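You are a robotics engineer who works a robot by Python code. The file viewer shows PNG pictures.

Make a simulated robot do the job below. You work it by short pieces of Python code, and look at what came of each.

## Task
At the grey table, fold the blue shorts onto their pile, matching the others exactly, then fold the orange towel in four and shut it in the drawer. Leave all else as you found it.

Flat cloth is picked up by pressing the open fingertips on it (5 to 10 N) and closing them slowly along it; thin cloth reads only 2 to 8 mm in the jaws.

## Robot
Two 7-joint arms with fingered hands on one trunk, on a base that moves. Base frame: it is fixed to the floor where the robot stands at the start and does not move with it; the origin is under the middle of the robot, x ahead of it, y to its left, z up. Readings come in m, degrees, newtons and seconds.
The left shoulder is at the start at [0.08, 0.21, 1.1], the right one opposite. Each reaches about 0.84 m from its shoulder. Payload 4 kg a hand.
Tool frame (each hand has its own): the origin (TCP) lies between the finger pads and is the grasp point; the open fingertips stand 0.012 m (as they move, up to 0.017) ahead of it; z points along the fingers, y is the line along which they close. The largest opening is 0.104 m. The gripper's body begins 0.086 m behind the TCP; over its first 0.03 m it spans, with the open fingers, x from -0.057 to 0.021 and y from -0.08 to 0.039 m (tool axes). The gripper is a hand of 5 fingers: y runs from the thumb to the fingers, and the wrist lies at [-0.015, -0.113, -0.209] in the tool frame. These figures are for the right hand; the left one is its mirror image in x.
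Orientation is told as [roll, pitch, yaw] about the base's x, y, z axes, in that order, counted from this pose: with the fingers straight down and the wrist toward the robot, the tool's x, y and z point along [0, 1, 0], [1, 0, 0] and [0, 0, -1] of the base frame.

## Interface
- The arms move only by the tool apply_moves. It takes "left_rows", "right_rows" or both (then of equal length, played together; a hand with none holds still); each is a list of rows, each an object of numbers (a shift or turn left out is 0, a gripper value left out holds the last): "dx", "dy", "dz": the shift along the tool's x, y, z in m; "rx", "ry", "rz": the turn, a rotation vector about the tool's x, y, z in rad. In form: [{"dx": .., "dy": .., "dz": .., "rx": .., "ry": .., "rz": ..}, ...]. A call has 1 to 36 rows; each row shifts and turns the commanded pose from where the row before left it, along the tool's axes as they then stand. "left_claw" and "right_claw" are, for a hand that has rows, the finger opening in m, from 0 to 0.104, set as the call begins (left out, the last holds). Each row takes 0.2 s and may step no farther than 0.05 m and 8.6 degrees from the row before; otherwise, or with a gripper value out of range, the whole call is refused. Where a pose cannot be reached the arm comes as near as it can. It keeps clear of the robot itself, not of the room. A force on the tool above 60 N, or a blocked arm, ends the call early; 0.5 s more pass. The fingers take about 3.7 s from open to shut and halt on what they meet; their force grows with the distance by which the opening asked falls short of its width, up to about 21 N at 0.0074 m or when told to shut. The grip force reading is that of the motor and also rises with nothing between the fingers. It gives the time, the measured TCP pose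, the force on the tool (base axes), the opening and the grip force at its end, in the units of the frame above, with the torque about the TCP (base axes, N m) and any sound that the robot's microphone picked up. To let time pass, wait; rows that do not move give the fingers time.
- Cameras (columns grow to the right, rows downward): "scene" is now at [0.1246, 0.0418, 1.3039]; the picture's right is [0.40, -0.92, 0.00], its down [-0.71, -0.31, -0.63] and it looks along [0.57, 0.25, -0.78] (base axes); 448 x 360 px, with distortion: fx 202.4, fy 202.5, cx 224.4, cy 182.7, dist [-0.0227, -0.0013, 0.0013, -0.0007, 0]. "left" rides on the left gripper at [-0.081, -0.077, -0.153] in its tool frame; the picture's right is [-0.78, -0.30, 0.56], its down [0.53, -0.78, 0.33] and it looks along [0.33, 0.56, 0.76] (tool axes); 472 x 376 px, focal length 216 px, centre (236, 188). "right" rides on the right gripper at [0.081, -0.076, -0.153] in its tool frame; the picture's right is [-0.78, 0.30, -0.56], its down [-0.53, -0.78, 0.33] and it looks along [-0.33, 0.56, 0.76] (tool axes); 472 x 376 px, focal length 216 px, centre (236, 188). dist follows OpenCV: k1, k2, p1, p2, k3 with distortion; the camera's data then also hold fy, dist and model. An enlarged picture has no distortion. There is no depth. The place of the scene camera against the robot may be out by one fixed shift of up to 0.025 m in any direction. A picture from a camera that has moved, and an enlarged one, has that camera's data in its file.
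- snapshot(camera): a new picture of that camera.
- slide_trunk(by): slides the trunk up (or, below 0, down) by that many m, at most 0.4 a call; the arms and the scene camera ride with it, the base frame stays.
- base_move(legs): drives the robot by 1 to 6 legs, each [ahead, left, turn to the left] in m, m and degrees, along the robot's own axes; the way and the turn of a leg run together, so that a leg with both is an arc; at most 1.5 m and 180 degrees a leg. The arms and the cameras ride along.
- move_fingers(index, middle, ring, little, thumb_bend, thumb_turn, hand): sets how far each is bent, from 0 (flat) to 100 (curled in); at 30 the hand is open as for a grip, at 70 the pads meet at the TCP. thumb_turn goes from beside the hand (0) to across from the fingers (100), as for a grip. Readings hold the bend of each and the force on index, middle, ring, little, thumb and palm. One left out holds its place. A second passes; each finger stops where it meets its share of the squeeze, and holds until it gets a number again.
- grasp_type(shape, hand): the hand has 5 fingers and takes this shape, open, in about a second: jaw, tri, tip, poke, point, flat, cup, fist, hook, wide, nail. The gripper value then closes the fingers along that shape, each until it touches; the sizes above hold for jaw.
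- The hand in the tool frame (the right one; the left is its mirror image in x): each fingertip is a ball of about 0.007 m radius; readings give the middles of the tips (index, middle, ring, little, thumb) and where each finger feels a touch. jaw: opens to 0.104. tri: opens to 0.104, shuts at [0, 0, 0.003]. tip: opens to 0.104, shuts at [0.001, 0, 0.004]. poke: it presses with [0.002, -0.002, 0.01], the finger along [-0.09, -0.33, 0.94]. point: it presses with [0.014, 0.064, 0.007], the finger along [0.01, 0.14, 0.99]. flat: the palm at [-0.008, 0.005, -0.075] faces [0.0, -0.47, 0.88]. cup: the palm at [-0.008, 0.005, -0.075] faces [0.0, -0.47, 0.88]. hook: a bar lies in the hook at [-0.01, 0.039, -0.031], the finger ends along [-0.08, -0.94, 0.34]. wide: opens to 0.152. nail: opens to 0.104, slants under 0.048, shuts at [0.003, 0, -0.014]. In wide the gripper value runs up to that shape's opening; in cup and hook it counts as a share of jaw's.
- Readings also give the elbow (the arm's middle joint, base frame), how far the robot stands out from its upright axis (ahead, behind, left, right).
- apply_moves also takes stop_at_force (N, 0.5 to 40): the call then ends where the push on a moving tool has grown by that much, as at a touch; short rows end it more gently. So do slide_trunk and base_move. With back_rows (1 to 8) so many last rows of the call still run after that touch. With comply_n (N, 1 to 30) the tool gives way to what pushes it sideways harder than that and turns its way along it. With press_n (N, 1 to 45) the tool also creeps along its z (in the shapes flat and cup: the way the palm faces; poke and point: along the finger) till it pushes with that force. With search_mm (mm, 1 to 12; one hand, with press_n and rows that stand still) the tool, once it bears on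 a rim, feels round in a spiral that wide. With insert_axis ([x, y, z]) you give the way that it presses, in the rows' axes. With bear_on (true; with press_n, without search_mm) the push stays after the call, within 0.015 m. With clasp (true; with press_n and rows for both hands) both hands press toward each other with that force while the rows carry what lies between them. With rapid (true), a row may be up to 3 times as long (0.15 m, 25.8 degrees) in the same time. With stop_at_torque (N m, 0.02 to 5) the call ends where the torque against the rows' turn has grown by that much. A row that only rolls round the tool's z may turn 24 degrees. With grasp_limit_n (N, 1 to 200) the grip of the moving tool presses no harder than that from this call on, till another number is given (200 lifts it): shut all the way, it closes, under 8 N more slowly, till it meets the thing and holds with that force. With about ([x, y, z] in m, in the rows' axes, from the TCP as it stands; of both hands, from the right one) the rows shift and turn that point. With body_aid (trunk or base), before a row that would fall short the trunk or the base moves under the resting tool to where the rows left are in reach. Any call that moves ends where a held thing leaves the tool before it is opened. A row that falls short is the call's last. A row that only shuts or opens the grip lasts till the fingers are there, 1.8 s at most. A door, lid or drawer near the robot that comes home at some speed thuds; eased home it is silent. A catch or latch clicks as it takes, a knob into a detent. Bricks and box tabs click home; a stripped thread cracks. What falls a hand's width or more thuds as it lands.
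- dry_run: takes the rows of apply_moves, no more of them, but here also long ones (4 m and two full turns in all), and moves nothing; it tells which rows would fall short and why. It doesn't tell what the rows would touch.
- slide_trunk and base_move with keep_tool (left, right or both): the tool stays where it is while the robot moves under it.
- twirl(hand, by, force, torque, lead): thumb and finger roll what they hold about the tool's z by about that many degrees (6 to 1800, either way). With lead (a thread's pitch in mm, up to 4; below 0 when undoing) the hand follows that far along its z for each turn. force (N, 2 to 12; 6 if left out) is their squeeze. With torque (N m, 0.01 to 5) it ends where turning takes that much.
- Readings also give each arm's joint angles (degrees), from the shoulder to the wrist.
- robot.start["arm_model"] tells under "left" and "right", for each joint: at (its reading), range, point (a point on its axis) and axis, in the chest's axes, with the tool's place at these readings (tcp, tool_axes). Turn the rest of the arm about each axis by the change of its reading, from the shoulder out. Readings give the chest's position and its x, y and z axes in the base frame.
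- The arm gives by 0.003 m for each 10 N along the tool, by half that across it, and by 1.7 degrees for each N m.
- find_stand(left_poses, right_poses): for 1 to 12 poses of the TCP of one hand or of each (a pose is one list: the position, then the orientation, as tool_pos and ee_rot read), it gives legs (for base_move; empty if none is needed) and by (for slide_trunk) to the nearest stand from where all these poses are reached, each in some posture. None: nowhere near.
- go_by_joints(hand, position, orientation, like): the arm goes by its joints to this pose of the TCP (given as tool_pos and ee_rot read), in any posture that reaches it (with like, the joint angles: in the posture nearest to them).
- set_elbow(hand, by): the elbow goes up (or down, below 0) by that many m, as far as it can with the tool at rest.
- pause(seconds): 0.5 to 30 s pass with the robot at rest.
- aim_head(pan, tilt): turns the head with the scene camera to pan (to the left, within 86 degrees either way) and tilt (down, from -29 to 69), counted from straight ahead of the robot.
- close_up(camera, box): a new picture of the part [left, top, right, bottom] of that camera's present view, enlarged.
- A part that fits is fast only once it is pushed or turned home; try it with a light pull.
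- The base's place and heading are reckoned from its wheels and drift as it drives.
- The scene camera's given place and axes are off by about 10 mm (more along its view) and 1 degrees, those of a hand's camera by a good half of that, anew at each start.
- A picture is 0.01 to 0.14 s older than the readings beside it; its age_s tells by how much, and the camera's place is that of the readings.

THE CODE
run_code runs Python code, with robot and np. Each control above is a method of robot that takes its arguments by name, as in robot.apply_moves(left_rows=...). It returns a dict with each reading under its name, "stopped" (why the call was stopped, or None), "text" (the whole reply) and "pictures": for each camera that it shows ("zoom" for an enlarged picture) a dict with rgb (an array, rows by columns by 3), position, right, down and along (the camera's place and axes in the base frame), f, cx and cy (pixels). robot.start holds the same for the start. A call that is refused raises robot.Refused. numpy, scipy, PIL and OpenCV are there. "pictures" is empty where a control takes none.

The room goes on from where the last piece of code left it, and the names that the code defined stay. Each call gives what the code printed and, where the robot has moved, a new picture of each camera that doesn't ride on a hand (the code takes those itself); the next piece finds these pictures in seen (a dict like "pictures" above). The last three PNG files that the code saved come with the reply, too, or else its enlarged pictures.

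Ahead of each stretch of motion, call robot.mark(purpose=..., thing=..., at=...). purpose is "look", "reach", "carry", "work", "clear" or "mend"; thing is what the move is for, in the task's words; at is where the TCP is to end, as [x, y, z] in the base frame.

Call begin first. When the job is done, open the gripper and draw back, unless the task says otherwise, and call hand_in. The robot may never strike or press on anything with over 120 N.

Request:
begin()

```text
The code runs in /workdir/runs/start0.
t: 0.0
left_tool_pos: [0.3319, 0.3139, 0.8472]
left_ee_rot: [0.0, 0.1, -0.1]
left_contact_force: [0.0, 0.0, 0.0]
left_ft_torque: [0.0, 0.0, 0.0]
left_width: 0.1037
left_finger_force: 0.0
left_shape: jaw
left_bend: [30.0, 30.0, 30.0, 30.0, 30.0, 97.0]
left_finger forces: [0.0, 0.0, 0.1, 0.0, 0.0, 0.0]
left_fingertips: [[-0.0055, 0.058, 0.0029], [0.0107, 0.0584, 0.0037], [0.0279, 0.0606, -0.0005], [0.0426, 0.0576, -0.0192], [-0.0002, -0.0583, 0.0024]]
left_joint angles: [97.1, 16.4, -60.8, 136.4, 35.0, -106.2, -11.6]
left_elbow: [0.053, 0.283, 0.809]
right_tool_pos: [0.4266, -0.0168, 0.8719]
right_ee_rot: [0.1, 0.1, -0.1]
right_contact_force: [0.0, 0.0, 0.0]
right_ft_torque: [0.0, 0.0, 0.0]
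right_width: 0.1037
right_finger_force: 0.0
right_shape: jaw
right_bend: [30.0, 30.0, 30.0, 30.0, 30.0, 97.0]
right_finger forces: [0.1, 0.0, 0.1, 0.1, 0.0, 0.0]
right_fingertips: [[0.0061, 0.0582, 0.0036], [-0.0108, 0.0587, 0.0039], [-0.0278, 0.0584, 0.0001], [-0.043, 0.0568, -0.019], [-0.0005, -0.059, 0.0017]]
right_joint angles: [-76.6, 40.0, 48.9, 114.2, -44.1, -97.5, 2.0]
right_elbow: [0.108, -0.029, 0.8609]
trunk travel left (down, up): [-0.475, 0.365]
robot x, y, heading: [-0.0039, 0.0013, 0.1]
stands out: [0.5, 0.27, 0.38, 0.29]
chest position: [0.0016, 0.0012, 1.0996]
chest axes: [[1.0, 0.0, -0.0014], [0.0, 1.0, -0.0011], [0.0014, 0.0011, 1.0]]
head pan, tilt: [23.5, 51.1]
at 0 s; pictures: scene
```

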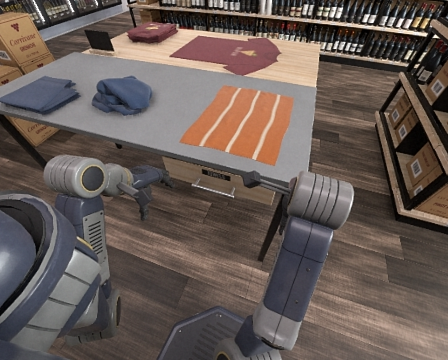

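```python
import json
print(robot.start.keys())
for k,v in robot.start.items():
    if k not in('pictures','text'): print(k, v)
p=robot.start['pictures']['scene']
print({k:v for k,v in p.items() if k!='rgb'})
r=robot.close_up(camera='scene', box=[0,50,170,140])
print(r['text'])
print({k:v for k,v in r['pictures']['zoom'].items() if k!='rgb'}, r['pictures']['zoom']['rgb'].shape)
r=robot.close_up(camera='scene', box=[150,70,330,220])
```

```text
dict_keys(['stopped', 'text', 't', 'left_tool_pos', 'left_ee_rot', 'left_contact_force', 'left_ft_torque', 'left_width', 'left_finger_force', 'left_shape', 'left_bend', 'left_finger forces', 'left_fingertips', 'left_joint angles', 'left_elbow', 'right_tool_pos', 'right_ee_rot', 'right_contact_force', 'right_ft_torque', 'right_width', 'right_finger_force', 'right_shape', 'right_bend', 'right_finger forces', 'right_fingertips', 'right_joint angles', 'right_elbow', 'trunk travel left (down, up)', 'robot x, y, heading', 'stands out', 'chest position', 'chest axes', 'head pan, tilt', 'pictures', 'arm_model'])
stopped None
t 0.0
left_tool_pos [0.3319, 0.3139, 0.8472]
left_ee_rot [0.0, 0.1, -0.1]
left_contact_force [0.0, 0.0, 0.0]
left_ft_torque [0.0, 0.0, 0.0]
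left_width 0.1037
left_finger_force 0.0
left_shape jaw
left_bend [30.0, 30.0, 30.0, 30.0, 30.0, 97.0]
left_finger forces [0.0, 0.0, 0.1, 0.0, 0.0, 0.0]
left_fingertips [[-0.0055, 0.058, 0.0029], [0.0107, 0.0584, 0.0037], [0.0279, 0.0606, -0.0005], [0.0426, 0.0576, -0.0192], [-0.0002, -0.0583, 0.0024]]
left_joint angles [97.1, 16.4, -60.8, 136.4, 35.0, -106.2, -11.6]
left_elbow [0.053, 0.283, 0.809]
right_tool_pos [0.4266, -0.0168, 0.8719]
right_ee_rot [0.1, 0.1, -0.1]
right_contact_force [0.0, 0.0, 0.0]
right_ft_torque [0.0, 0.0, 0.0]
right_width 0.1037
right_finger_force 0.0
right_shape jaw
right_bend [30.0, 30.0, 30.0, 30.0, 30.0, 97.0]
right_finger forces [0.1, 0.0, 0.1, 0.1, 0.0, 0.0]
right_fingertips [[0.0061, 0.0582, 0.0036], [-0.0108, 0.0587, 0.0039], [-0.0278, 0.0584, 0.0001], [-0.043, 0.0568, -0.019], [-0.0005, -0.059, 0.0017]]
right_joint angles [-76.6, 40.0, 48.9, 114.2, -44.1, -97.5, 2.0]
right_elbow [0.108, -0.029, 0.8609]
trunk travel left (down, up) [-0.475, 0.365]
robot x, y, heading [-0.0039, 0.0013, 0.1]
stands out [0.5, 0.27, 0.38, 0.29]
chest position [0.0016, 0.0012, 1.0996]
chest axes [[1.0, 0.0, -0.0014], [0.0, 1.0, -0.0011], [0.0014, 0.0011, 1.0]]
head pan, tilt [23.5, 51.1]
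arm_model {'left': {'at': [97.06, 16.41, -60.81, 136.37, 35.0, -106.22, -11.56], 'range': [[-107.0, 107.0], [-66.0, 124.0], [-147.0, 147.0], [2.0, 147.0], [-164.0, 164.0], [-115.0, 115.0], [-172.0, 172.0]], 'point': [[0.0783, 0.2087, 0.0704], [0.0784, 0.2088, 0.0004], [0.0754, 0.2341, -0.0859], [0.0522, 0.2818, -0.29], [0.0969, 0.2879, -0.203], [0.2156, 0.3268, -0.0417], [0.2578, 0.3268, -0.0975]], 'axis': [[-0.0014, -0.0011, 1.0], [0.9924, 0.123, 0.0016], [0.0334, -0.2815, 0.959], [0.5874, -0.7708, -0.2467], [-0.5821, -0.1906, -0.7904], [0.1587, -0.9801, 0.1195], [-0.6031, -0.0004, 0.7976]], 'slides': [False, False, False, False, False, False, False], 'tcp': [0.3294, 0.312, -0.2508], 'tool_axes': [[0.0011, 1.0, 0.0014], [1.0, -0.0011, 0.0016], [0.0016, 0.0014, -1.0]]}, 'right': {'at': [-76.6, 39.96, 48.85, 114.23, -44.05, -97.49, 2.05], 'range': [[-107.0, 107.0], [-66.0, 124.0], [-147.0, 147.0], [2.0, 147.0], [-164.0, 164.0], [-115.0, 115.0], [-172.0, 172.0]], 'point': [[0.0783, -0.2113, 0.07], [0.0784, -0.2112, 0.0], [0.0919, -0.1549, -0.0689], [0.1064, -0.0299, -0.2382], [0.1651, -0.0409, -0.1604], [0.3105, -0.0346, -0.0174], [0.3526, -0.0344, -0.0733]], 'axis': [[0.0014, 0.0011, -1.0], [0.9728, -0.2318, 0.0011], [0.15, 0.6255, -0.7656], [0.5069, -0.7135, -0.4837], [0.7125, 0.031, 0.701], [0.027, -0.9995, 0.0168], [0.6023, 0.0028, -0.7983]], 'slides': [False, False, False, False, False, False, False], 'tcp': [0.4241, -0.0187, -0.2265], 'tool_axes': [[0.0015, 1.0, 0.0047], [1.0, -0.0015, 0.0006], [0.0006, 0.0047, -1.0]]}}
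{'position': array([0.1246, 0.0418, 1.3039]), 'right': array([ 3.987e-01, -9.171e-01,  4.000e-04]), 'down': array([-0.7147, -0.3111, -0.6264]), 'along': array([ 0.5746,  0.2494, -0.7795]), 'f': 202.4, 'cx': 224.4, 'cy': 182.7, 'fy': 202.5, 'dist': array([-0.0227, -0.0013,  0.0013, -0.0007,  0.    ]), 'model': 'radial', 'age_s': 0.026}
2.48 times; it has an f, cx and cy of its own
{'position': array([0.1246, 0.0418, 1.3039]), 'right': array([ 3.987e-01, -9.171e-01,  4.000e-04]), 'down': array([-0.7147, -0.3111, -0.6264]), 'along': array([ 0.5746,  0.2494, -0.7795]), 'f': 502.6, 'cx': 583.3, 'cy': 405.5, 'age_s': 0.026} (358, 448, 3)
at 0 s; pictures: 002_zoom.png, 003_zoom.png
```

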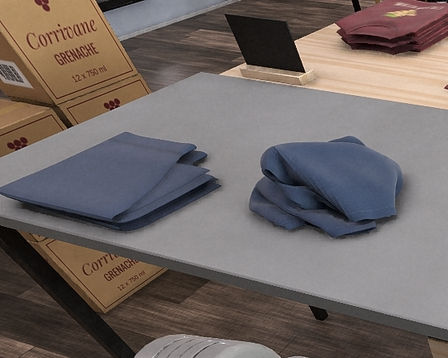

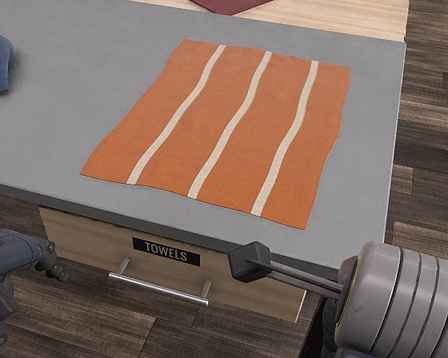

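```python
from PIL import Image
import cv2, os
def sv(pic,name,scale=2):
    im=Image.fromarray(pic['rgb']); im=im.resize((int(im.width*scale),int(im.height*scale)),Image.LANCZOS); im.save(name)
Z=[]
for i,b in enumerate([[0,62,86,128],[84,62,164,126],[155,145,285,215]]):
    r=robot.close_up(camera='scene', box=b); Z.append(r['pictures']['zoom']); sv(Z[-1],f'z{i}.png')
```

```text
at 0 s; pictures: z0.png, z1.png, z2.png
```

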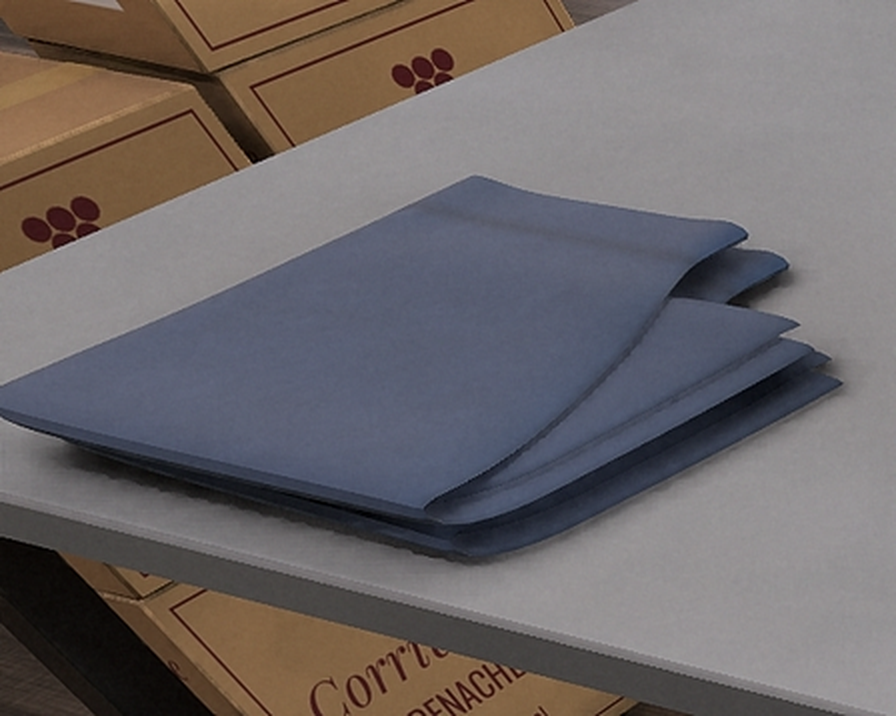

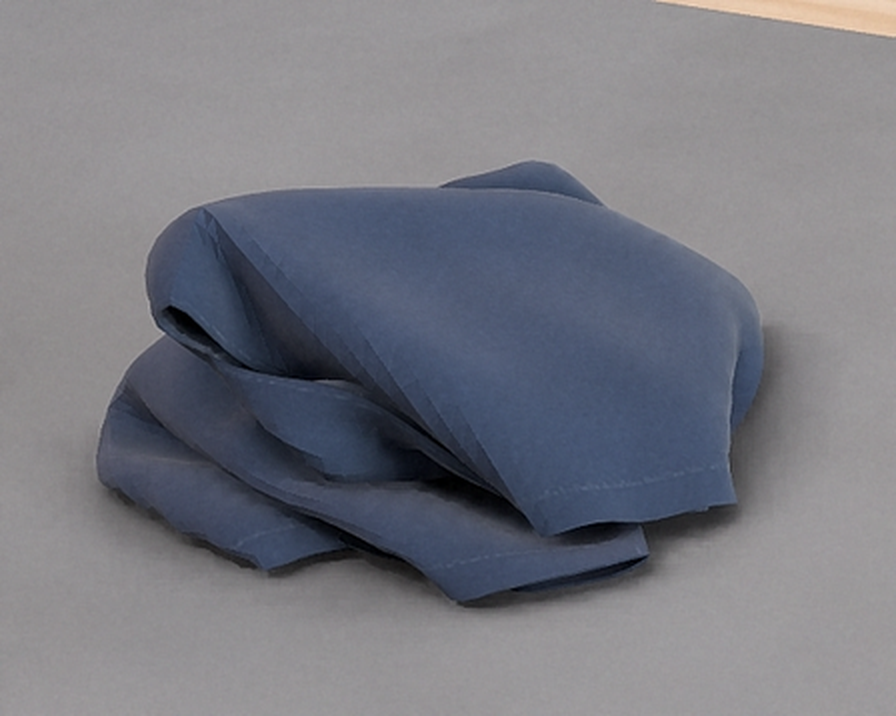

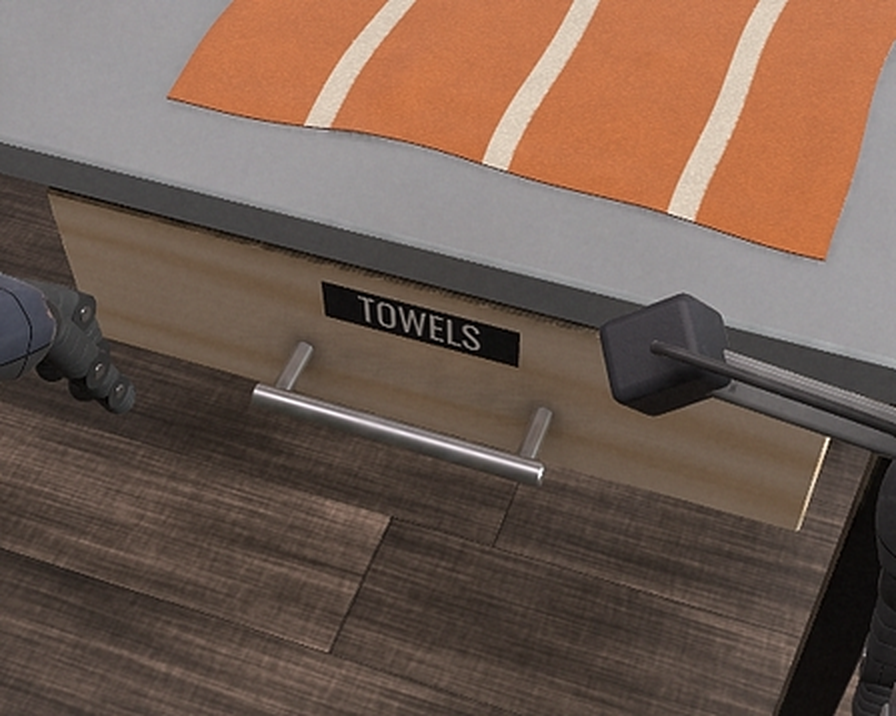

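```python
S0=robot.start['pictures']['scene']
L0=robot.snapshot(camera='left')['pictures']['left']; R0=robot.snapshot(camera='right')['pictures']['right']
sv(L0,'l.png');sv(R0,'r.png');sv(S0,'s.png',2.5)
for p in (L0,R0): print({k:v for k,v in p.items() if k!='rgb'})
```

```text
{'position': array([0.2554, 0.2326, 1.0003]), 'right': array([-0.2966, -0.7761, -0.5565]), 'down': array([-0.7761,  0.5354, -0.3331]), 'along': array([ 0.5564,  0.3332, -0.7611]), 'f': 216.0, 'cx': 236.0, 'cy': 188.0, 'age_s': 0.045}
{'position': array([0.3505, 0.0645, 1.0254]), 'right': array([ 0.2954, -0.7781,  0.5543]), 'down': array([-0.7777, -0.5328, -0.3336]), 'along': array([ 0.5548, -0.3325, -0.7626]), 'f': 216.0, 'cx': 236.0, 'cy': 188.0, 'age_s': 0.042}
at 0 s; pictures: l.png, r.png, s.png
```

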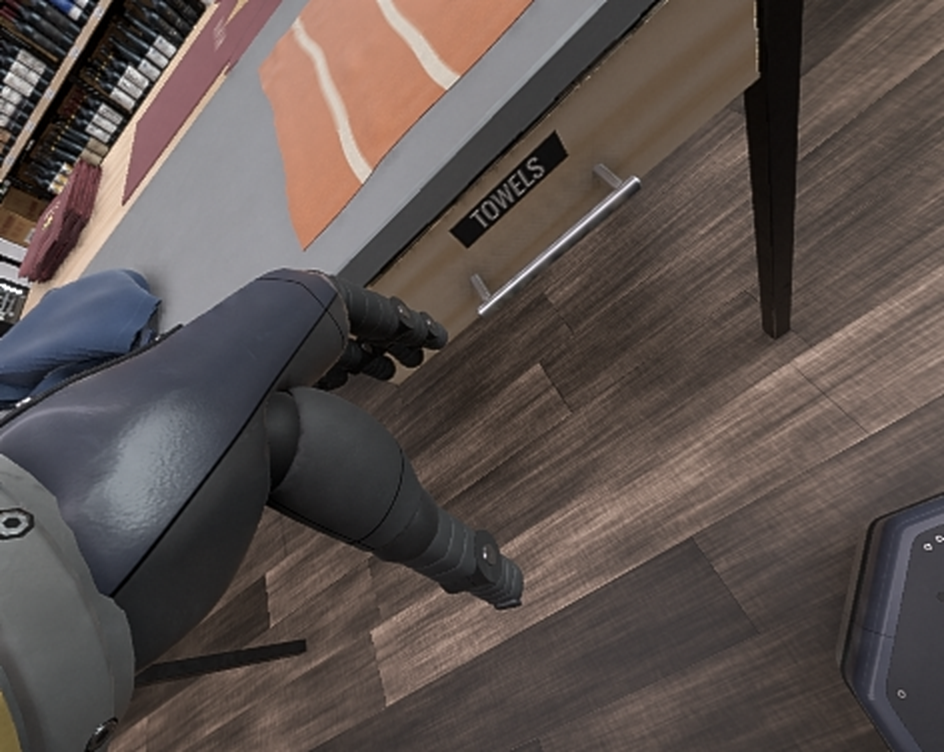

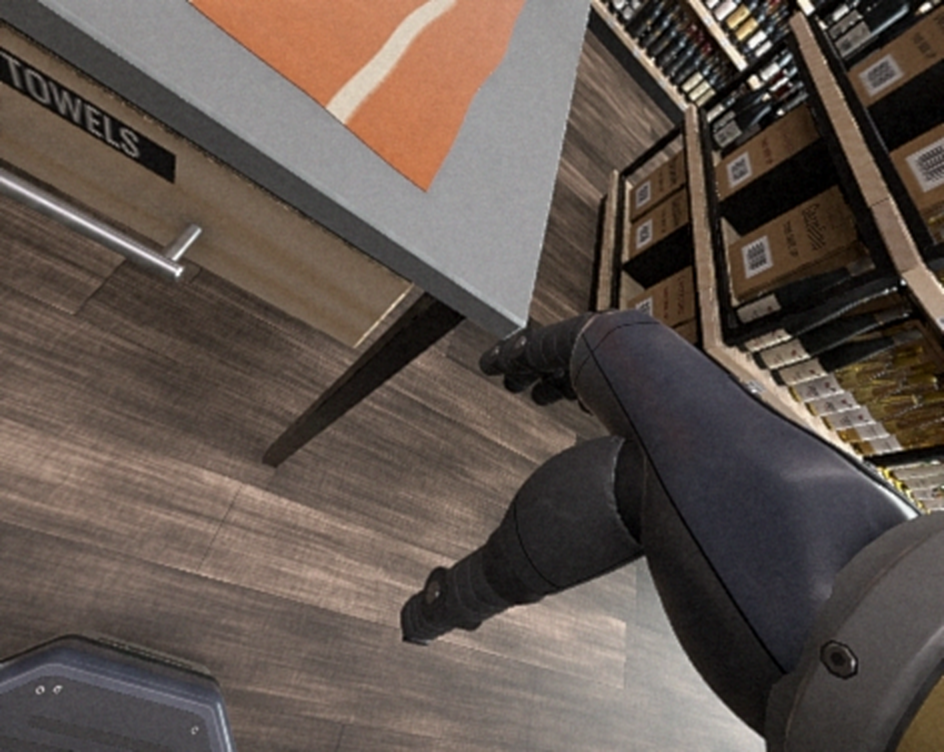

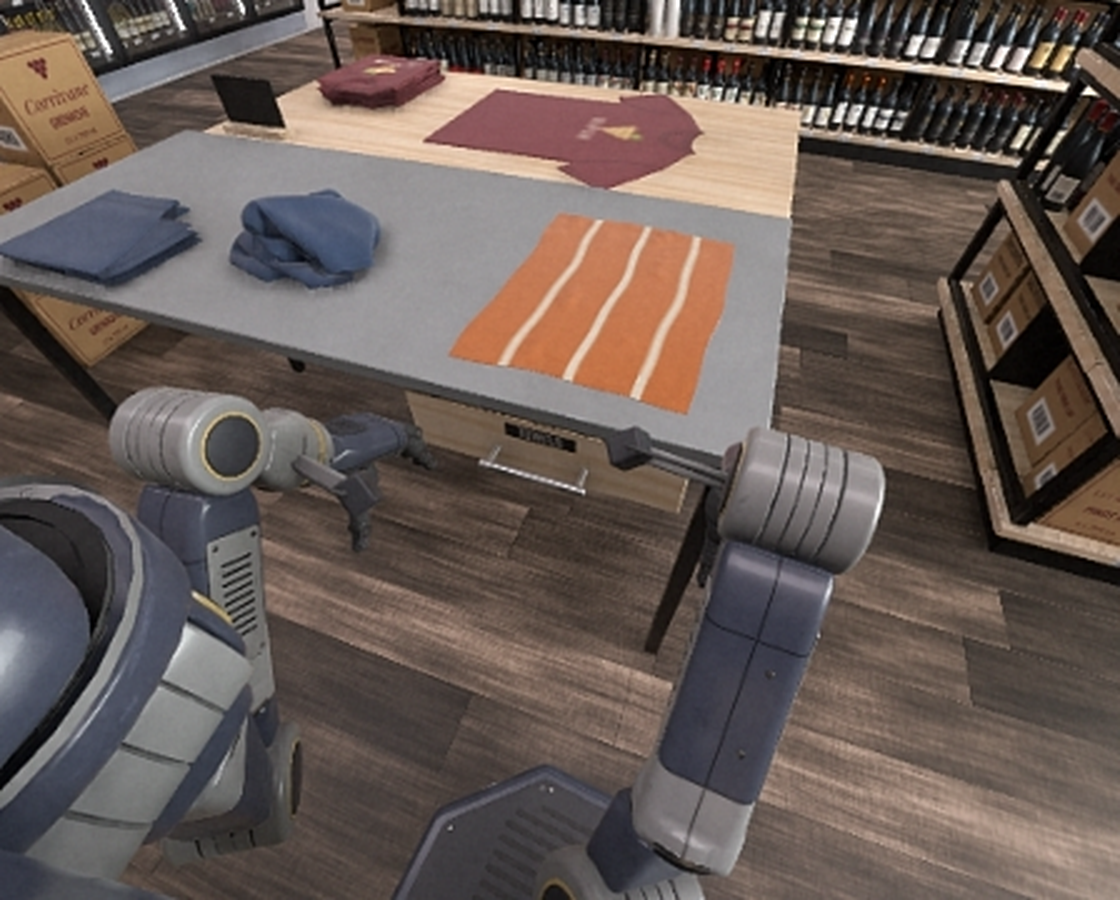

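```python
from scipy.spatial.transform import Rotation as Rot
def ray(p,u,v):
    fy=p.get('fy',p['f'])
    if 'dist' in p and p['dist'] is not None:
        K=np.array([[p['f'],0,p['cx']],[0,fy,p['cy']],[0,0,1]])
        x,y=cv2.undistortPoints(np.array([[[u,v]]],float),K,np.array(p['dist'],float))[0,0]
    else: x,y=(u-p['cx'])/p['f'],(v-p['cy'])/fy
    d=np.array(p['right'])*x+np.array(p['down'])*y+np.array(p['along'])
    return np.array(p['position']),d/np.linalg.norm(d)
def onz(p,u,v,z):
    o,d=ray(p,u,v); return o+d*(z-o[2])/d[2]
def tri(*obs):
    A=np.zeros((3,3));b=np.zeros(3);rs=[]
    for p,u,v in obs:
        o,d=ray(p,u,v);M=np.eye(3)-np.outer(d,d);A+=M;b+=M@o;rs.append((o,M))
    x=np.linalg.solve(A,b)
    return x.round(4),[round(float(np.linalg.norm(M@(x-o))),4) for o,M in rs]
def proj(p,X):
    X=np.atleast_2d(np.array(X,float))-np.array(p['position'])
    x=X@np.array(p['right']);y=X@np.array(p['down']);z=X@np.array(p['along'])
    x=x/z;y=y/z
    if 'dist' in p and p['dist'] is not None:
        k1,k2,p1,p2,k3=p['dist'];r2=x*x+y*y;f=1+k1*r2+k2*r2*r2+k3*r2**3
        x,y=x*f+2*p1*x*y+p2*(r2+2*x*x),y*f+p1*(r2+2*y*y)+2*p2*x*y
    return np.stack([x*p['f']+p['cx'],y*p.get('fy',p['f'])+p['cy']],1)
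np.set_printoptions(precision=4,suppress=True,linewidth=150)
print('towel NL',tri((S0,449/2.5,354/2.5),(L0,304/2,249/2)))
print('towel NR',tri((S0,686/2.5,413/2.5),(R0,427/2,191/2)))
print('stripe1',tri((S0,505/2.5,365/2.5),(L0,365/2,179/2)))
print('stripe2',tri((S0,568/2.5,380/2.5),(L0,452/2,83/2)))
print('stripe3',tri((S0,636/2.5,398/2.5),(R0,336/2,116/2)))
print('handle R',tri((S0,585/2.5,491/2.5),(L0,637/2,182/2),(R0,181/2,273/2)),tri((L0,637/2,182/2),(R0,181/2,273/2)))
print('handle L',tri((S0,480/2.5,461/2.5),(L0,481/2,312/2)))
print('label R top',tri((L0,556/2,131/2),(R0,175/2,155/2)),tri((L0,568/2,154/2),(R0,174/2,184/2)))
print('leg foot',tri((L0,776/2,336/2),(R0,270/2,463/2)),tri((L0,776/2,336/2),(R0,270/2,463/2),(S0,651/2.5,651/2.5)))
```

```text
towel NL (array([0.5671, 0.4006, 0.8464]), [0.0026, 0.0026])
towel NR (array([0.5759, 0.0653, 0.8528]), [0.0081, 0.0081])
stripe1 (array([0.5819, 0.325 , 0.8432]), [0.0011, 0.0011])
stripe2 (array([0.5872, 0.2334, 0.8452]), [0.0013, 0.0013])
stripe3 (array([0.669 , 0.1499, 0.7704]), [0.0055, 0.0055])
handle R (array([0.5073, 0.1642, 0.7294]), [0.007, 0.0065, 0.0105]) (array([0.5123, 0.161 , 0.7236]), [0.0077, 0.0077])
handle L (array([0.4669, 0.3085, 0.771 ]), [0.0006, 0.0006])
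label R top (array([0.5474, 0.1904, 0.7805]), [0.0077, 0.0077]) (array([0.5467, 0.19  , 0.7572]), [0.0086, 0.0086])
leg foot (array([0.5891, 0.0074, 0.0757]), [0.0148, 0.0148]) (array([0.5955, 0.0011, 0.0374]), [0.0202, 0.0105, 0.0102])
at 0 s; pictures: none, as the robot has not moved
```

```python
for zt in (0.83,0.845):
  print(zt)
  for n,(u,v) in dict(NR=(768,470),FR=(790,218),FL=(186,130),edgeL=(0,277),edgeM=(407,374),edgeR=(640,430),leftedge=(0,218),tNL=(449,354),tNR=(686,413),tFR=(735,245),tFL=(557,213),heapL=(230,262),heapR=(380,240),heapN=(315,290),pNR=(113,286),pFR=(200,240),pFL=(113,191),pNL=(0,252)).items():
    print(n,onz(S0,u/2.5,v/2.5,zt)[:2])
print('R cam corner', onz(R0,527/2,325/2,0.845),onz(R0,427/2,191/2,0.845),onz(R0,20/2,0,0.845))
print('L cam', onz(L0,304/2,249/2,0.845),onz(L0,340/2,266/2,0.845),onz(L0,628/2,0,0.845))
def topview(p,z,xr,yr,res=0.001,grid=0.1):
    xs=np.arange(xr[1],xr[0],-res);ys=np.arange(yr[1],yr[0],-res)
    Y,X=np.meshgrid(ys,xs)
    uv=proj(p,np.stack([X.ravel(),Y.ravel(),np.full(X.size,z)],1)).astype(np.float32)
    im=cv2.remap(np.ascontiguousarray(p['rgb']),uv[:,0].reshape(X.shape),uv[:,1].reshape(X.shape),cv2.INTER_CUBIC)
    im=np.ascontiguousarray(im)
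    if grid:
        ov=im.copy()
        for x in np.arange(np.ceil(xr[0]/grid)*grid,xr[1],grid):
            r=int(round((xr[1]-x)/res));cv2.line(ov,(0,r),(im.shape[1],r),(255,255,0),1);cv2.putText(im,f'{x:.2f}',(2,r-2),0,0.4,(255,255,0),1);cv2.putText(ov,f'{x:.2f}',(2,r-2),0,0.4,(255,255,0),1)
        for y in np.arange(np.ceil(yr[0]/grid)*grid,yr[1],grid):
            c=int(round((yr[1]-y)/res));cv2.line(ov,(c,0),(c,im.shape[0]),(255,255,0),1);cv2.putText(im,f'{y:.2f}',(c+2,12),0,0.4,(255,255,0),1);cv2.putText(ov,f'{y:.2f}',(c+2,12),0,0.4,(255,255,0),1)
        im=cv2.addWeighted(im,0.7,ov,0.3,0)
    return im
Image.fromarray(topview(S0,0.84,(0.3,1.5),(-0.2,1.9),0.0018)).save('top.png')
```

```text
0.83
NR [ 0.5533 -0.039 ]
FR [1.2098 0.0198]
FL [1.0951 1.5409]
edgeL [0.4542 1.267 ]
edgeM [0.5238 0.4481]
edgeR [0.5531 0.1196]
leftedge [0.5945 1.5087]
tNL [0.5836 0.4169]
tNR [0.6052 0.074 ]
tFR [1.0586 0.0993]
tFL [1.0393 0.4477]
heapL [0.647  0.9092]
heapR [0.8132 0.7067]
heapN [0.6363 0.7072]
pNR [0.5129 1.0407]
pFR [0.6837 1.0249]
pFL [0.7682 1.3871]
pNL [0.5084 1.3602]
0.845
NR [ 0.5398 -0.0364]
FR [1.1754 0.0205]
FL [1.0644 1.4935]
edgeL [0.4438 1.2282]
edgeM [0.5112 0.4352]
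edgeR [0.5395 0.1171]
leftedge [0.5796 1.4622]
tNL [0.5691 0.405 ]
tNR [0.5899 0.073 ]
tFR [1.029  0.0975]
tFL [1.0103 0.4349]
heapL [0.6305 0.8818]
heapR [0.7914 0.6857]
heapN [0.6201 0.6861]
pNR [0.5006 1.0091]
pFR [0.666  0.9937]
pFL [0.7478 1.3445]
pNL [0.4963 1.3185]
R cam corner [ 0.5396 -0.0374  0.845 ] [0.5787 0.0583 0.845 ] [0.5087 0.2266 0.845 ]
L cam [0.5682 0.3986 0.845 ] [0.5145 0.3657 0.845 ] [0.5153 0.1372 0.845 ]
at 0 s; pictures: top.png
```

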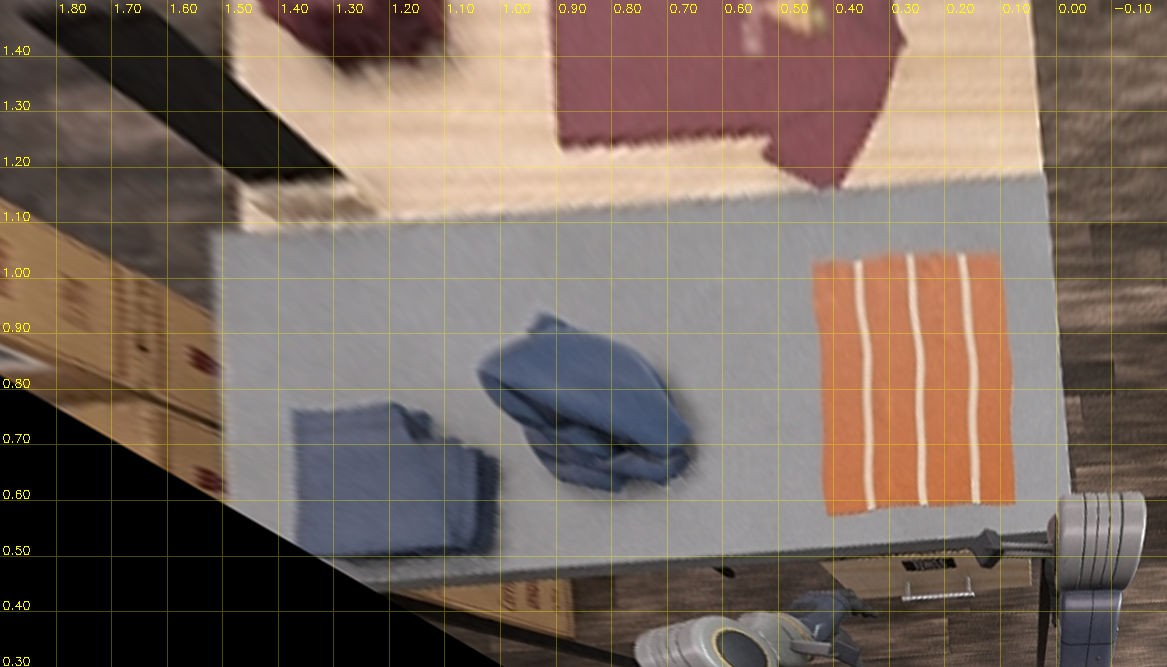

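```python
from scipy.optimize import least_squares
from scipy.spatial.transform import Slerp
RD=np.array([[0,1,0],[1,0,0],[0,0,-1.]]).T
def Rm(rpy): return Rot.from_euler('xyz',rpy,degrees=True).as_matrix()@RD
def rpy_of(R): return Rot.from_matrix(R@RD.T).as_euler('xyz',degrees=True)
ST=dict(robot.start)
def upd(r):
    for k,v in r.items():
        if k not in('pictures','text'): ST[k]=v
    return r
def pose(h): return np.array(ST[h+'_tool_pos'],float),Rm(ST[h+'_ee_rot'])
def show(r=None):
    if r is not None: print('stopped:',r.get('stopped'),'t',r.get('t'))
    for h in('left','right'):
        print(h,ST[h+'_tool_pos'],ST[h+'_ee_rot'],'F',ST[h+'_contact_force'],'w',ST[h+'_width'],'g',ST[h+'_finger_force'],'q',ST[h+'_joint angles'],'el',ST[h+'_elbow'])
    print('base',ST['robot x, y, heading'],'chest',ST['chest position'])
AM=robot.start['arm_model']
def fk(h,q,full=False):
    m=AM[h];R=np.eye(3);t=np.zeros(3);pts=[]
    for i in range(7):
        a=np.array(m['axis'][i]);a=a/np.linalg.norm(a);c=np.array(m['point'][i])
        pts.append(R@c+t)
        Ri=Rot.from_rotvec(a*np.radians(q[i]-m['at'][i])).as_matrix()
        t=R@(c-Ri@c)+t;R=R@Ri
    p=R@np.array(m['tcp'])+t;Rt=R@np.array(m['tool_axes']).T
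    return (p,Rt,pts) if full else (p,Rt)
def ik(h,p,R,q0=None):
    m=AM[h];lo,hi=np.array(m['range']).T
    q0=np.clip(np.array(q0 if q0 is not None else m['at'],float),lo+3.1,hi-3.1)
    def f(q):
        pp,RR=fk(h,q);return np.r_[(pp-p)*10,Rot.from_matrix(RR@R.T).as_rotvec(),(q-q0)*2e-5]
    s=least_squares(f,q0,bounds=(lo+3,hi-3),max_nfev=60);e=f(s.x)
    return s.x,np.linalg.norm(e[:3])/10,np.degrees(np.linalg.norm(e[3:6]))
p,R,pts=fk('left',AM['left']['at'],True)
print(np.linalg.norm(pts[3]-pts[1]),np.linalg.norm(pts[5]-pts[3]))
for dz in (0,0.15,0.3):
  for yaw in (0,-45,-90,45):
    s=''
    for x in np.arange(0.25,0.86,0.05):
        q,e,a=ik('left',np.array([x,0.15,0.84-1.1-dz]),Rm([0,0,yaw]));s+='o' if e<0.003 and a<1 else '.'
    print(dz,yaw,s)
for z in (0.2,0.3): print(onz(S0,545/2.5,766/2.5,z),onz(L0,870/2,520/2,z),onz(R0,75/2,635/2,z))
```

```text
0.30057877503243635 0.3006284251364132
0 0 ..ooooooooo..
0 -45 .ooooooooo...
0 -90 ooooooooo....
0 45 .oooooooooo..
0.15 0 .oooooooooo..
0.15 -45 .ooooooooo...
0.15 -90 oooooooo.....
0.15 45 oooooooooo...
0.3 0 ooooooooo....
0.3 -45 oooooooo.....
0.3 -90 oooooo.......
0.3 45 .ooooooo.....
[0.2408 0.1244 0.2   ] [0.2695 0.1151 0.2   ] [0.2479 0.0999 0.2   ]
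[0.2303 0.1169 0.3   ] [0.2678 0.1298 0.3   ] [0.2604 0.0956 0.3   ]
at 0 s; pictures: none, as the robot has not moved
```

```python
robot.mark(purpose='reach',thing='blue shorts',at=[0.49,1.09,1.12])
r=upd(robot.slide_trunk(by=0.28));show(r)
r=upd(robot.base_move(legs=[[0.205,0.78,4.2]]));show(r)
robot.mark(purpose='look',thing='blue shorts and their pile',at=ST['left_tool_pos'])
r=upd(robot.aim_head(pan=12,tilt=55));print(r['text'])
```

```text
stopped: None t 4.0
left [0.3327, 0.3141, 1.1266] [-0.1, 0.2, -0.1] F [1.1, 1.2, -1.1] w 0.1037 g 0.0 q [96.9, 16.5, -60.8, 136.3, 35.0, -106.2, -11.4] el [0.054, 0.283, 1.089]
right [0.4273, -0.0163, 1.1508] [0.1, 0.2, -0.1] F [-2.5, 1.1, 0.2] w 0.1037 g 0.2 q [-76.5, 39.9, 48.8, 114.1, -44.0, -97.5, 2.1] el [0.108, -0.029, 1.141]
base [-0.0039, 0.0013, 0.1] chest [0.0022, 0.0019, 1.3795]
stopped: None t 8.9
left [0.4977, 1.0982, 1.127] [-0.2, 0.2, 3.9] F [0.3, 0.7, -1.0] w 0.1037 g 0.1 q [96.9, 16.6, -60.6, 136.3, 35.2, -106.3, -11.4] el [0.222, 1.048, 1.089]
right [0.6146, 0.7748, 1.1517] [0.0, 0.2, 3.9] F [-0.4, 0.5, 1.0] w 0.1037 g 0.1 q [-76.6, 40.0, 48.7, 114.2, -44.2, -97.6, 2.1] el [0.297, 0.74, 1.141]
base [0.1867, 0.7623, 3.9] chest [0.1898, 0.7635, 1.3795]
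t: 10.1
left_tool_pos: [0.4974, 1.0976, 1.1273]
left_ee_rot: [-0.1, 0.1, 3.9]
left_contact_force: [0.9, 0.8, -0.1]
left_ft_torque: [-0.07, 0.11, -0.04]
left_width: 0.1037
left_finger_force: 0.0
left_shape: jaw
left_bend: [30.0, 30.0, 30.0, 30.0, 30.0, 97.0]
left_finger forces: [0.0, 0.0, 0.1, 0.0, 0.0, 0.0]
left_fingertips: [[-0.0055, 0.058, 0.0029], [0.0107, 0.0584, 0.0037], [0.0279, 0.0606, -0.0005], [0.0426, 0.0576, -0.0192], [-0.0002, -0.0583, 0.0024]]
left_joint angles: [96.9, 16.6, -60.6, 136.4, 35.2, -106.3, -11.4]
left_elbow: [0.222, 1.048, 1.089]
right_tool_pos: [0.6143, 0.7741, 1.152]
right_ee_rot: [0.1, 0.2, 3.8]
right_contact_force: [-0.6, 0.8, 0.9]
right_ft_torque: [-0.12, -0.02, 0.0]
right_width: 0.1037
right_finger_force: 0.0
right_shape: jaw
right_bend: [30.0, 30.0, 30.0, 30.0, 30.0, 97.0]
right_finger forces: [0.0, 0.0, 0.0, 0.0, 0.0, 0.1]
right_fingertips: [[0.0061, 0.0582, 0.0036], [-0.0108, 0.0587, 0.0039], [-0.0278, 0.0584, 0.0001], [-0.043, 0.0568, -0.019], [-0.0005, -0.059, 0.0017]]
right_joint angles: [-76.6, 40.0, 48.7, 114.3, -44.1, -97.6, 2.0]
right_elbow: [0.297, 0.74, 1.141]
trunk travel left (down, up): [-0.755, 0.085]
robot x, y, heading: [0.1867, 0.7623, 3.9]
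stands out: [0.5, 0.27, 0.38, 0.29]
chest position: [0.1895, 0.763, 1.3795]
chest axes: [[0.9976, 0.0686, -0.0014], [-0.0686, 0.9976, -0.0011], [0.0013, 0.0012, 1.0]]
head pan, tilt: [12.0, 55.1]
at 10 s; pictures: scene
```

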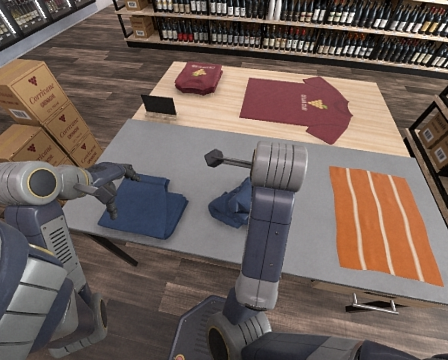

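```python
S1=seen['scene']
L1=robot.snapshot(camera='left')['pictures']['left']; R1=robot.snapshot(camera='right')['pictures']['right']
P1=robot.close_up(camera='scene', box=[90,160,200,250])['pictures']['zoom']
sv(L1,'l.png');sv(R1,'r.png');sv(P1,'p.png',2.2)
```

```text
at 10 s; pictures: l.png, r.png, p.png
```

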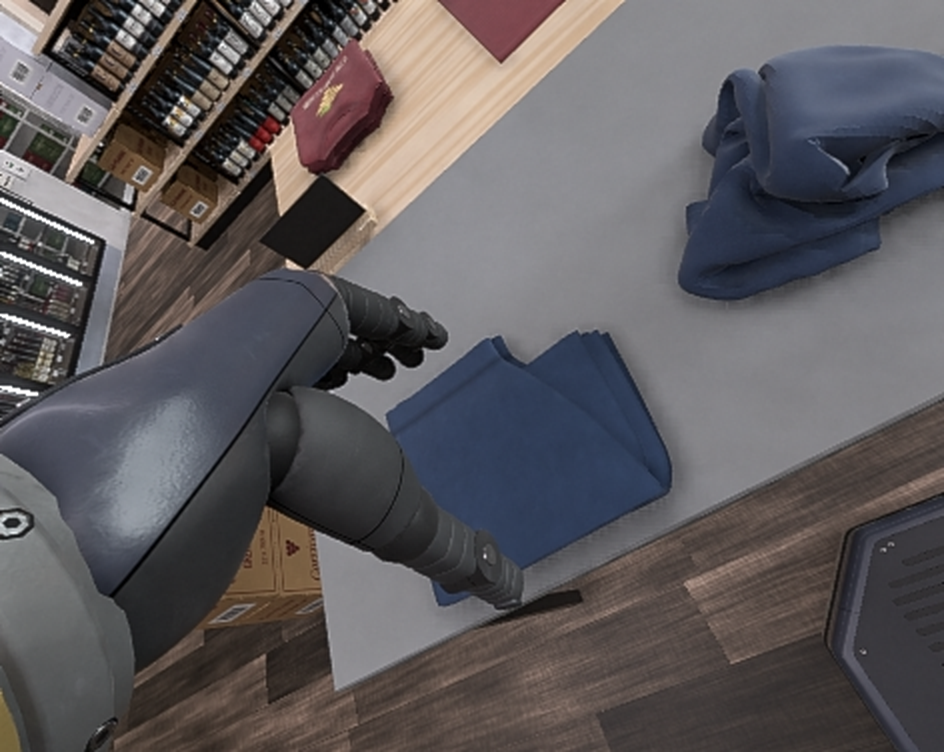

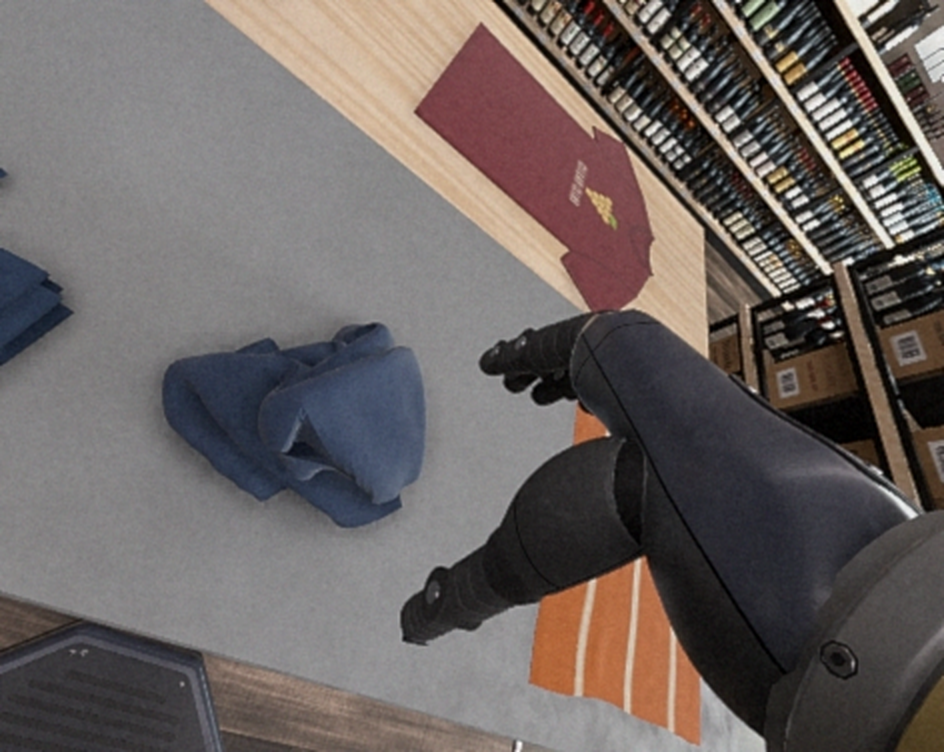

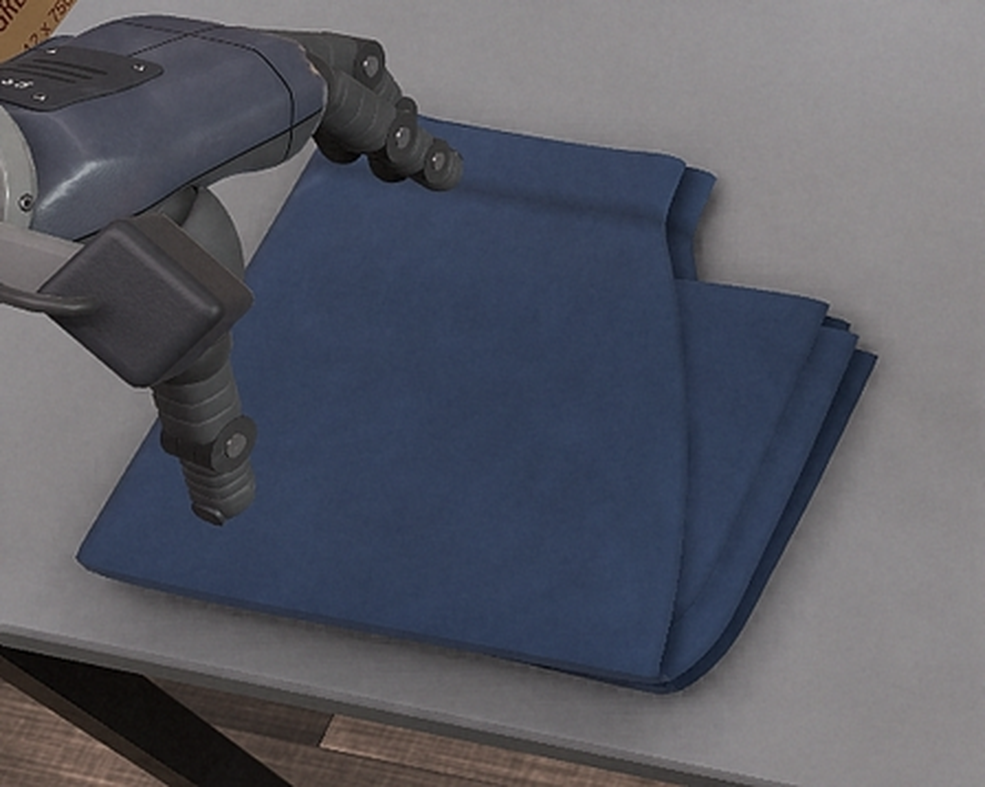

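```python
RZ=robot.close_up(camera='right', box=[72,150,222,272])['pictures']['zoom']
LZ=robot.close_up(camera='left', box=[325,15,472,155])['pictures']['zoom']
LP=robot.close_up(camera='left', box=[180,155,350,310])['pictures']['zoom']
def enh(pic,name,scale=2.2,g=0.7):
    a=(pic['rgb']/255.)**g; lo,hi=np.percentile(a,0.5),np.percentile(a,99.5); a=np.clip((a-lo)/(hi-lo),0,1)
    sv({'rgb':(a*255).astype(np.uint8)},name,scale)
enh(RZ,'a.png');enh(LZ,'b.png');enh(LP,'c.png')
```

```text
at 10 s; pictures: a.png, b.png, c.png
```

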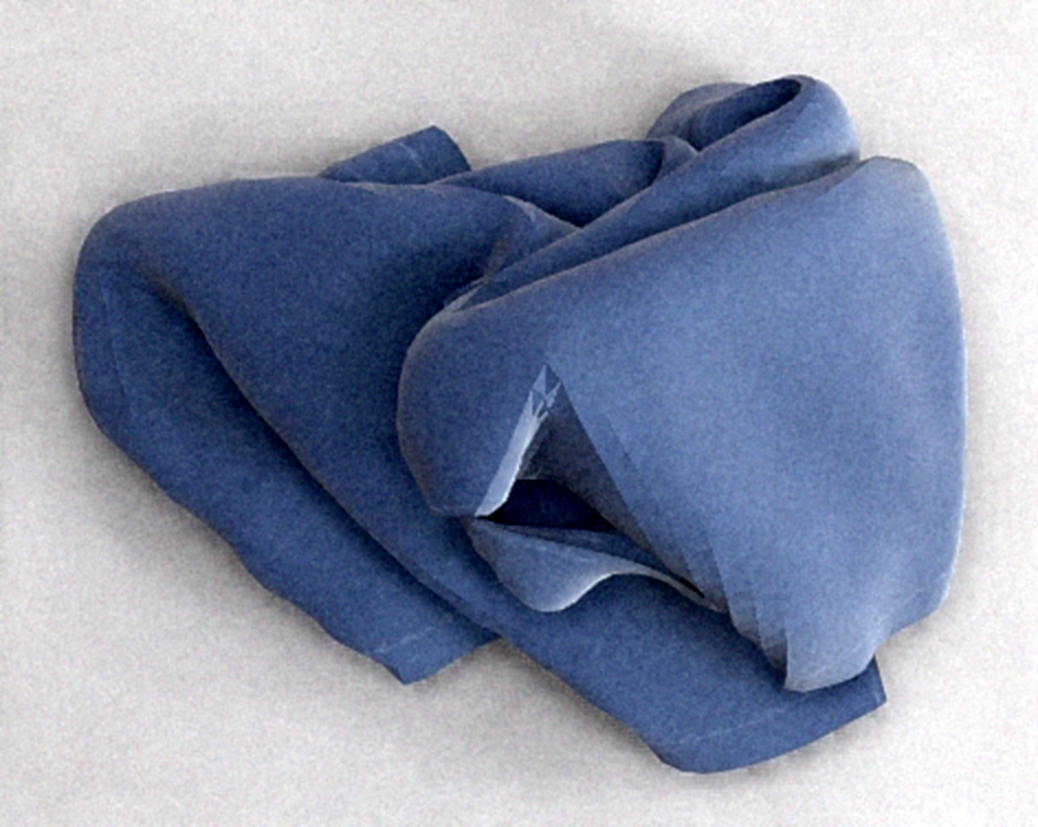

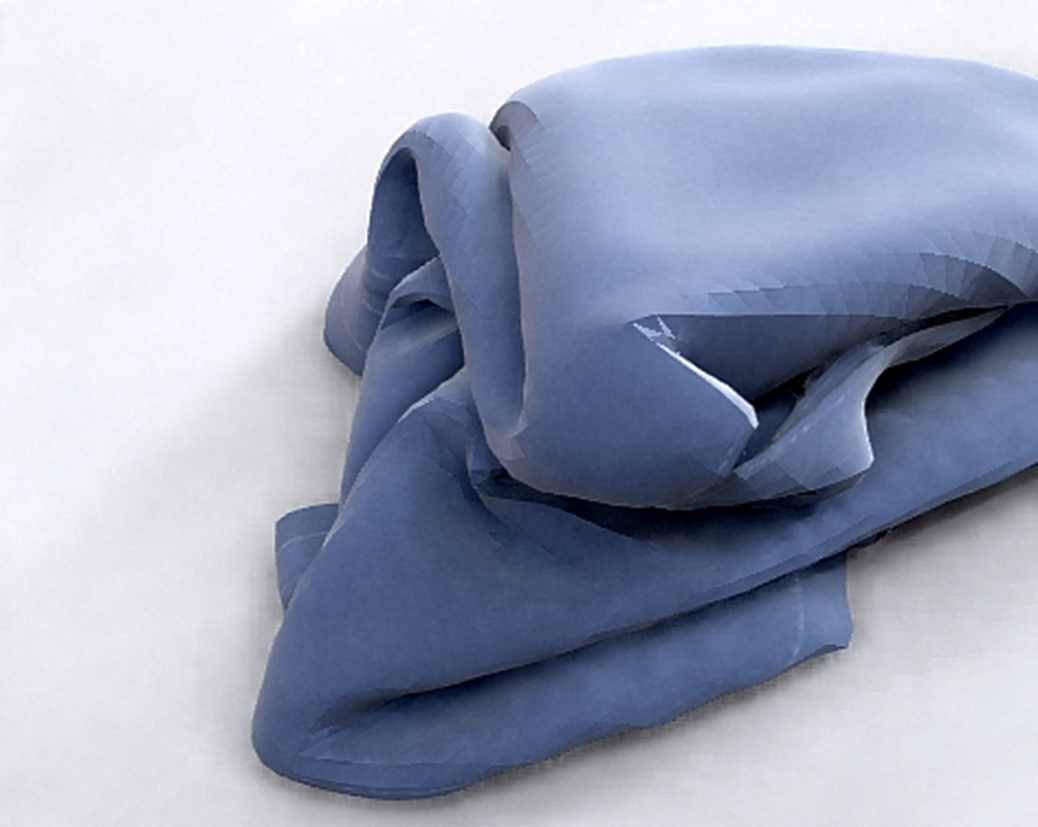

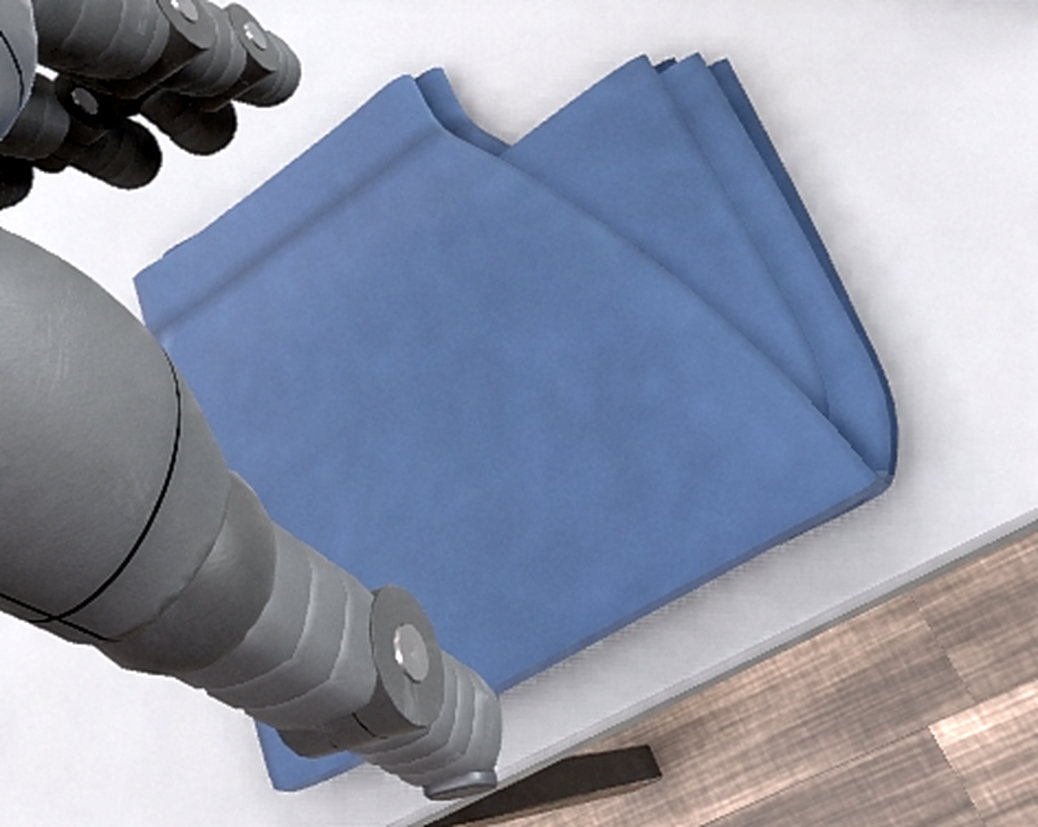

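```python
k=2.2
def T(*o): return tri(*[(p,u/k,v/k) for p,u,v in o])
print('waistR',T((LP,410,75),(P1,684,158)),tri((LP,410/k,75/k),(P1,684/k,158/k),(Z[0],747/2,236/2)))
print('waistR low',T((LP,440,68),(P1,714,176)))
print('nearR',T((LP,880,478),(P1,660,675)))
print('nearL',T((LP,278,790),(P1,76,557)))
print('hem1',T((LP,647,55),(P1,828,303)),tri((LP,647/k,55/k),(R1,49/2,272/2)))
print('hem2',T((LP,697,53),(P1,858,336)),tri((LP,697/k,53/k),(R1,62/2,292/2)))
print('hem4',T((LP,728,60),(P1,877,355)),tri((LP,728/k,60/k),(R1,73/2,311/2)))
print('waistL',onz(LP,134/k,280/k,0.875))
print('heap cornerA (near-left)',T((RZ,405,683),(LZ,850,647)))
print('heap cornerB (far-left)',T((RZ,435,127),(LZ,275,517)))
print('heap V',T((RZ,548,366),(LZ,632,322)))
print('heap V2',T((RZ,478,515),(LZ,757,425)))
print('heap loop',T((RZ,800,80),(LZ,412,140)))
print('heap topfar',T((RZ,880,160),(LZ,505,108)))
print('top tip', tri((RZ,786/k,688/k),(Z[1],545/2,535/2)))
print('low tip', tri((RZ,690/k,770/k),(Z[1],460/2,602/2)),tri((RZ,886/k,700/k),(Z[1],648/2,553/2)))
Image.fromarray(topview(S1,0.84,(0.35,1.25),(-0.1,1.6),0.0015)).save('top.png')
Image.fromarray(topview(RZ,0.87,(0.5,0.95),(0.6,1.05),0.0005,0.05)).save('top2.png')
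Image.fromarray(topview(LP,0.865,(0.42,0.85),(0.95,1.45),0.0005,0.05)).save('top3.png')
```

```text
waistR (array([0.7203, 1.1575, 0.9047]), [0.0019, 0.0019]) (array([0.7723, 1.1898, 0.833 ]), [0.0061, 0.0109, 0.0051])
waistR low (array([0.7238, 1.1473, 0.8914]), [0.0032, 0.0032])
nearR (array([0.4973, 1.0637, 0.8824]), [0.006, 0.006])
nearL (array([0.4916, 1.3926, 0.7874]), [0.0036, 0.0036])
hem1 (array([0.6727, 1.0657, 0.893 ]), [0.0039, 0.0039]) (array([0.6863, 1.0661, 0.8674]), [0.0076, 0.0076])
hem2 (array([0.6656, 1.0494, 0.8851]), [0.0052, 0.0052]) (array([0.6785, 1.0493, 0.8632]), [0.0067, 0.0067])
hem4 (array([0.6657, 1.0422, 0.8698]), [0.0046, 0.0046]) (array([0.6754, 1.04  , 0.849 ]), [0.0084, 0.0084])
waistL [0.7288 1.3523 0.875 ]
heap cornerA (near-left) (array([0.6158, 0.8174, 0.8501]), [0.0082, 0.0082])
heap cornerB (far-left) (array([0.7547, 0.9074, 0.8629]), [0.0104, 0.0104])
heap V (array([0.6753, 0.8413, 0.9519]), [0.0089, 0.0089])
heap V2 (array([0.6414, 0.833 , 0.9345]), [0.0084, 0.0084])
heap loop (array([0.8034, 0.8292, 0.9279]), [0.0076, 0.0076])
heap topfar (array([0.8165, 0.7925, 0.902 ]), [0.0094, 0.0094])
top tip (array([0.671 , 0.7076, 0.8355]), [0.0063, 0.0063])
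low tip (array([0.635 , 0.7211, 0.8257]), [0.0042, 0.0042]) (array([0.6862, 0.6722, 0.8283]), [0.0055, 0.0055])
at 10 s; pictures: top.png, top2.png, top3.png
```

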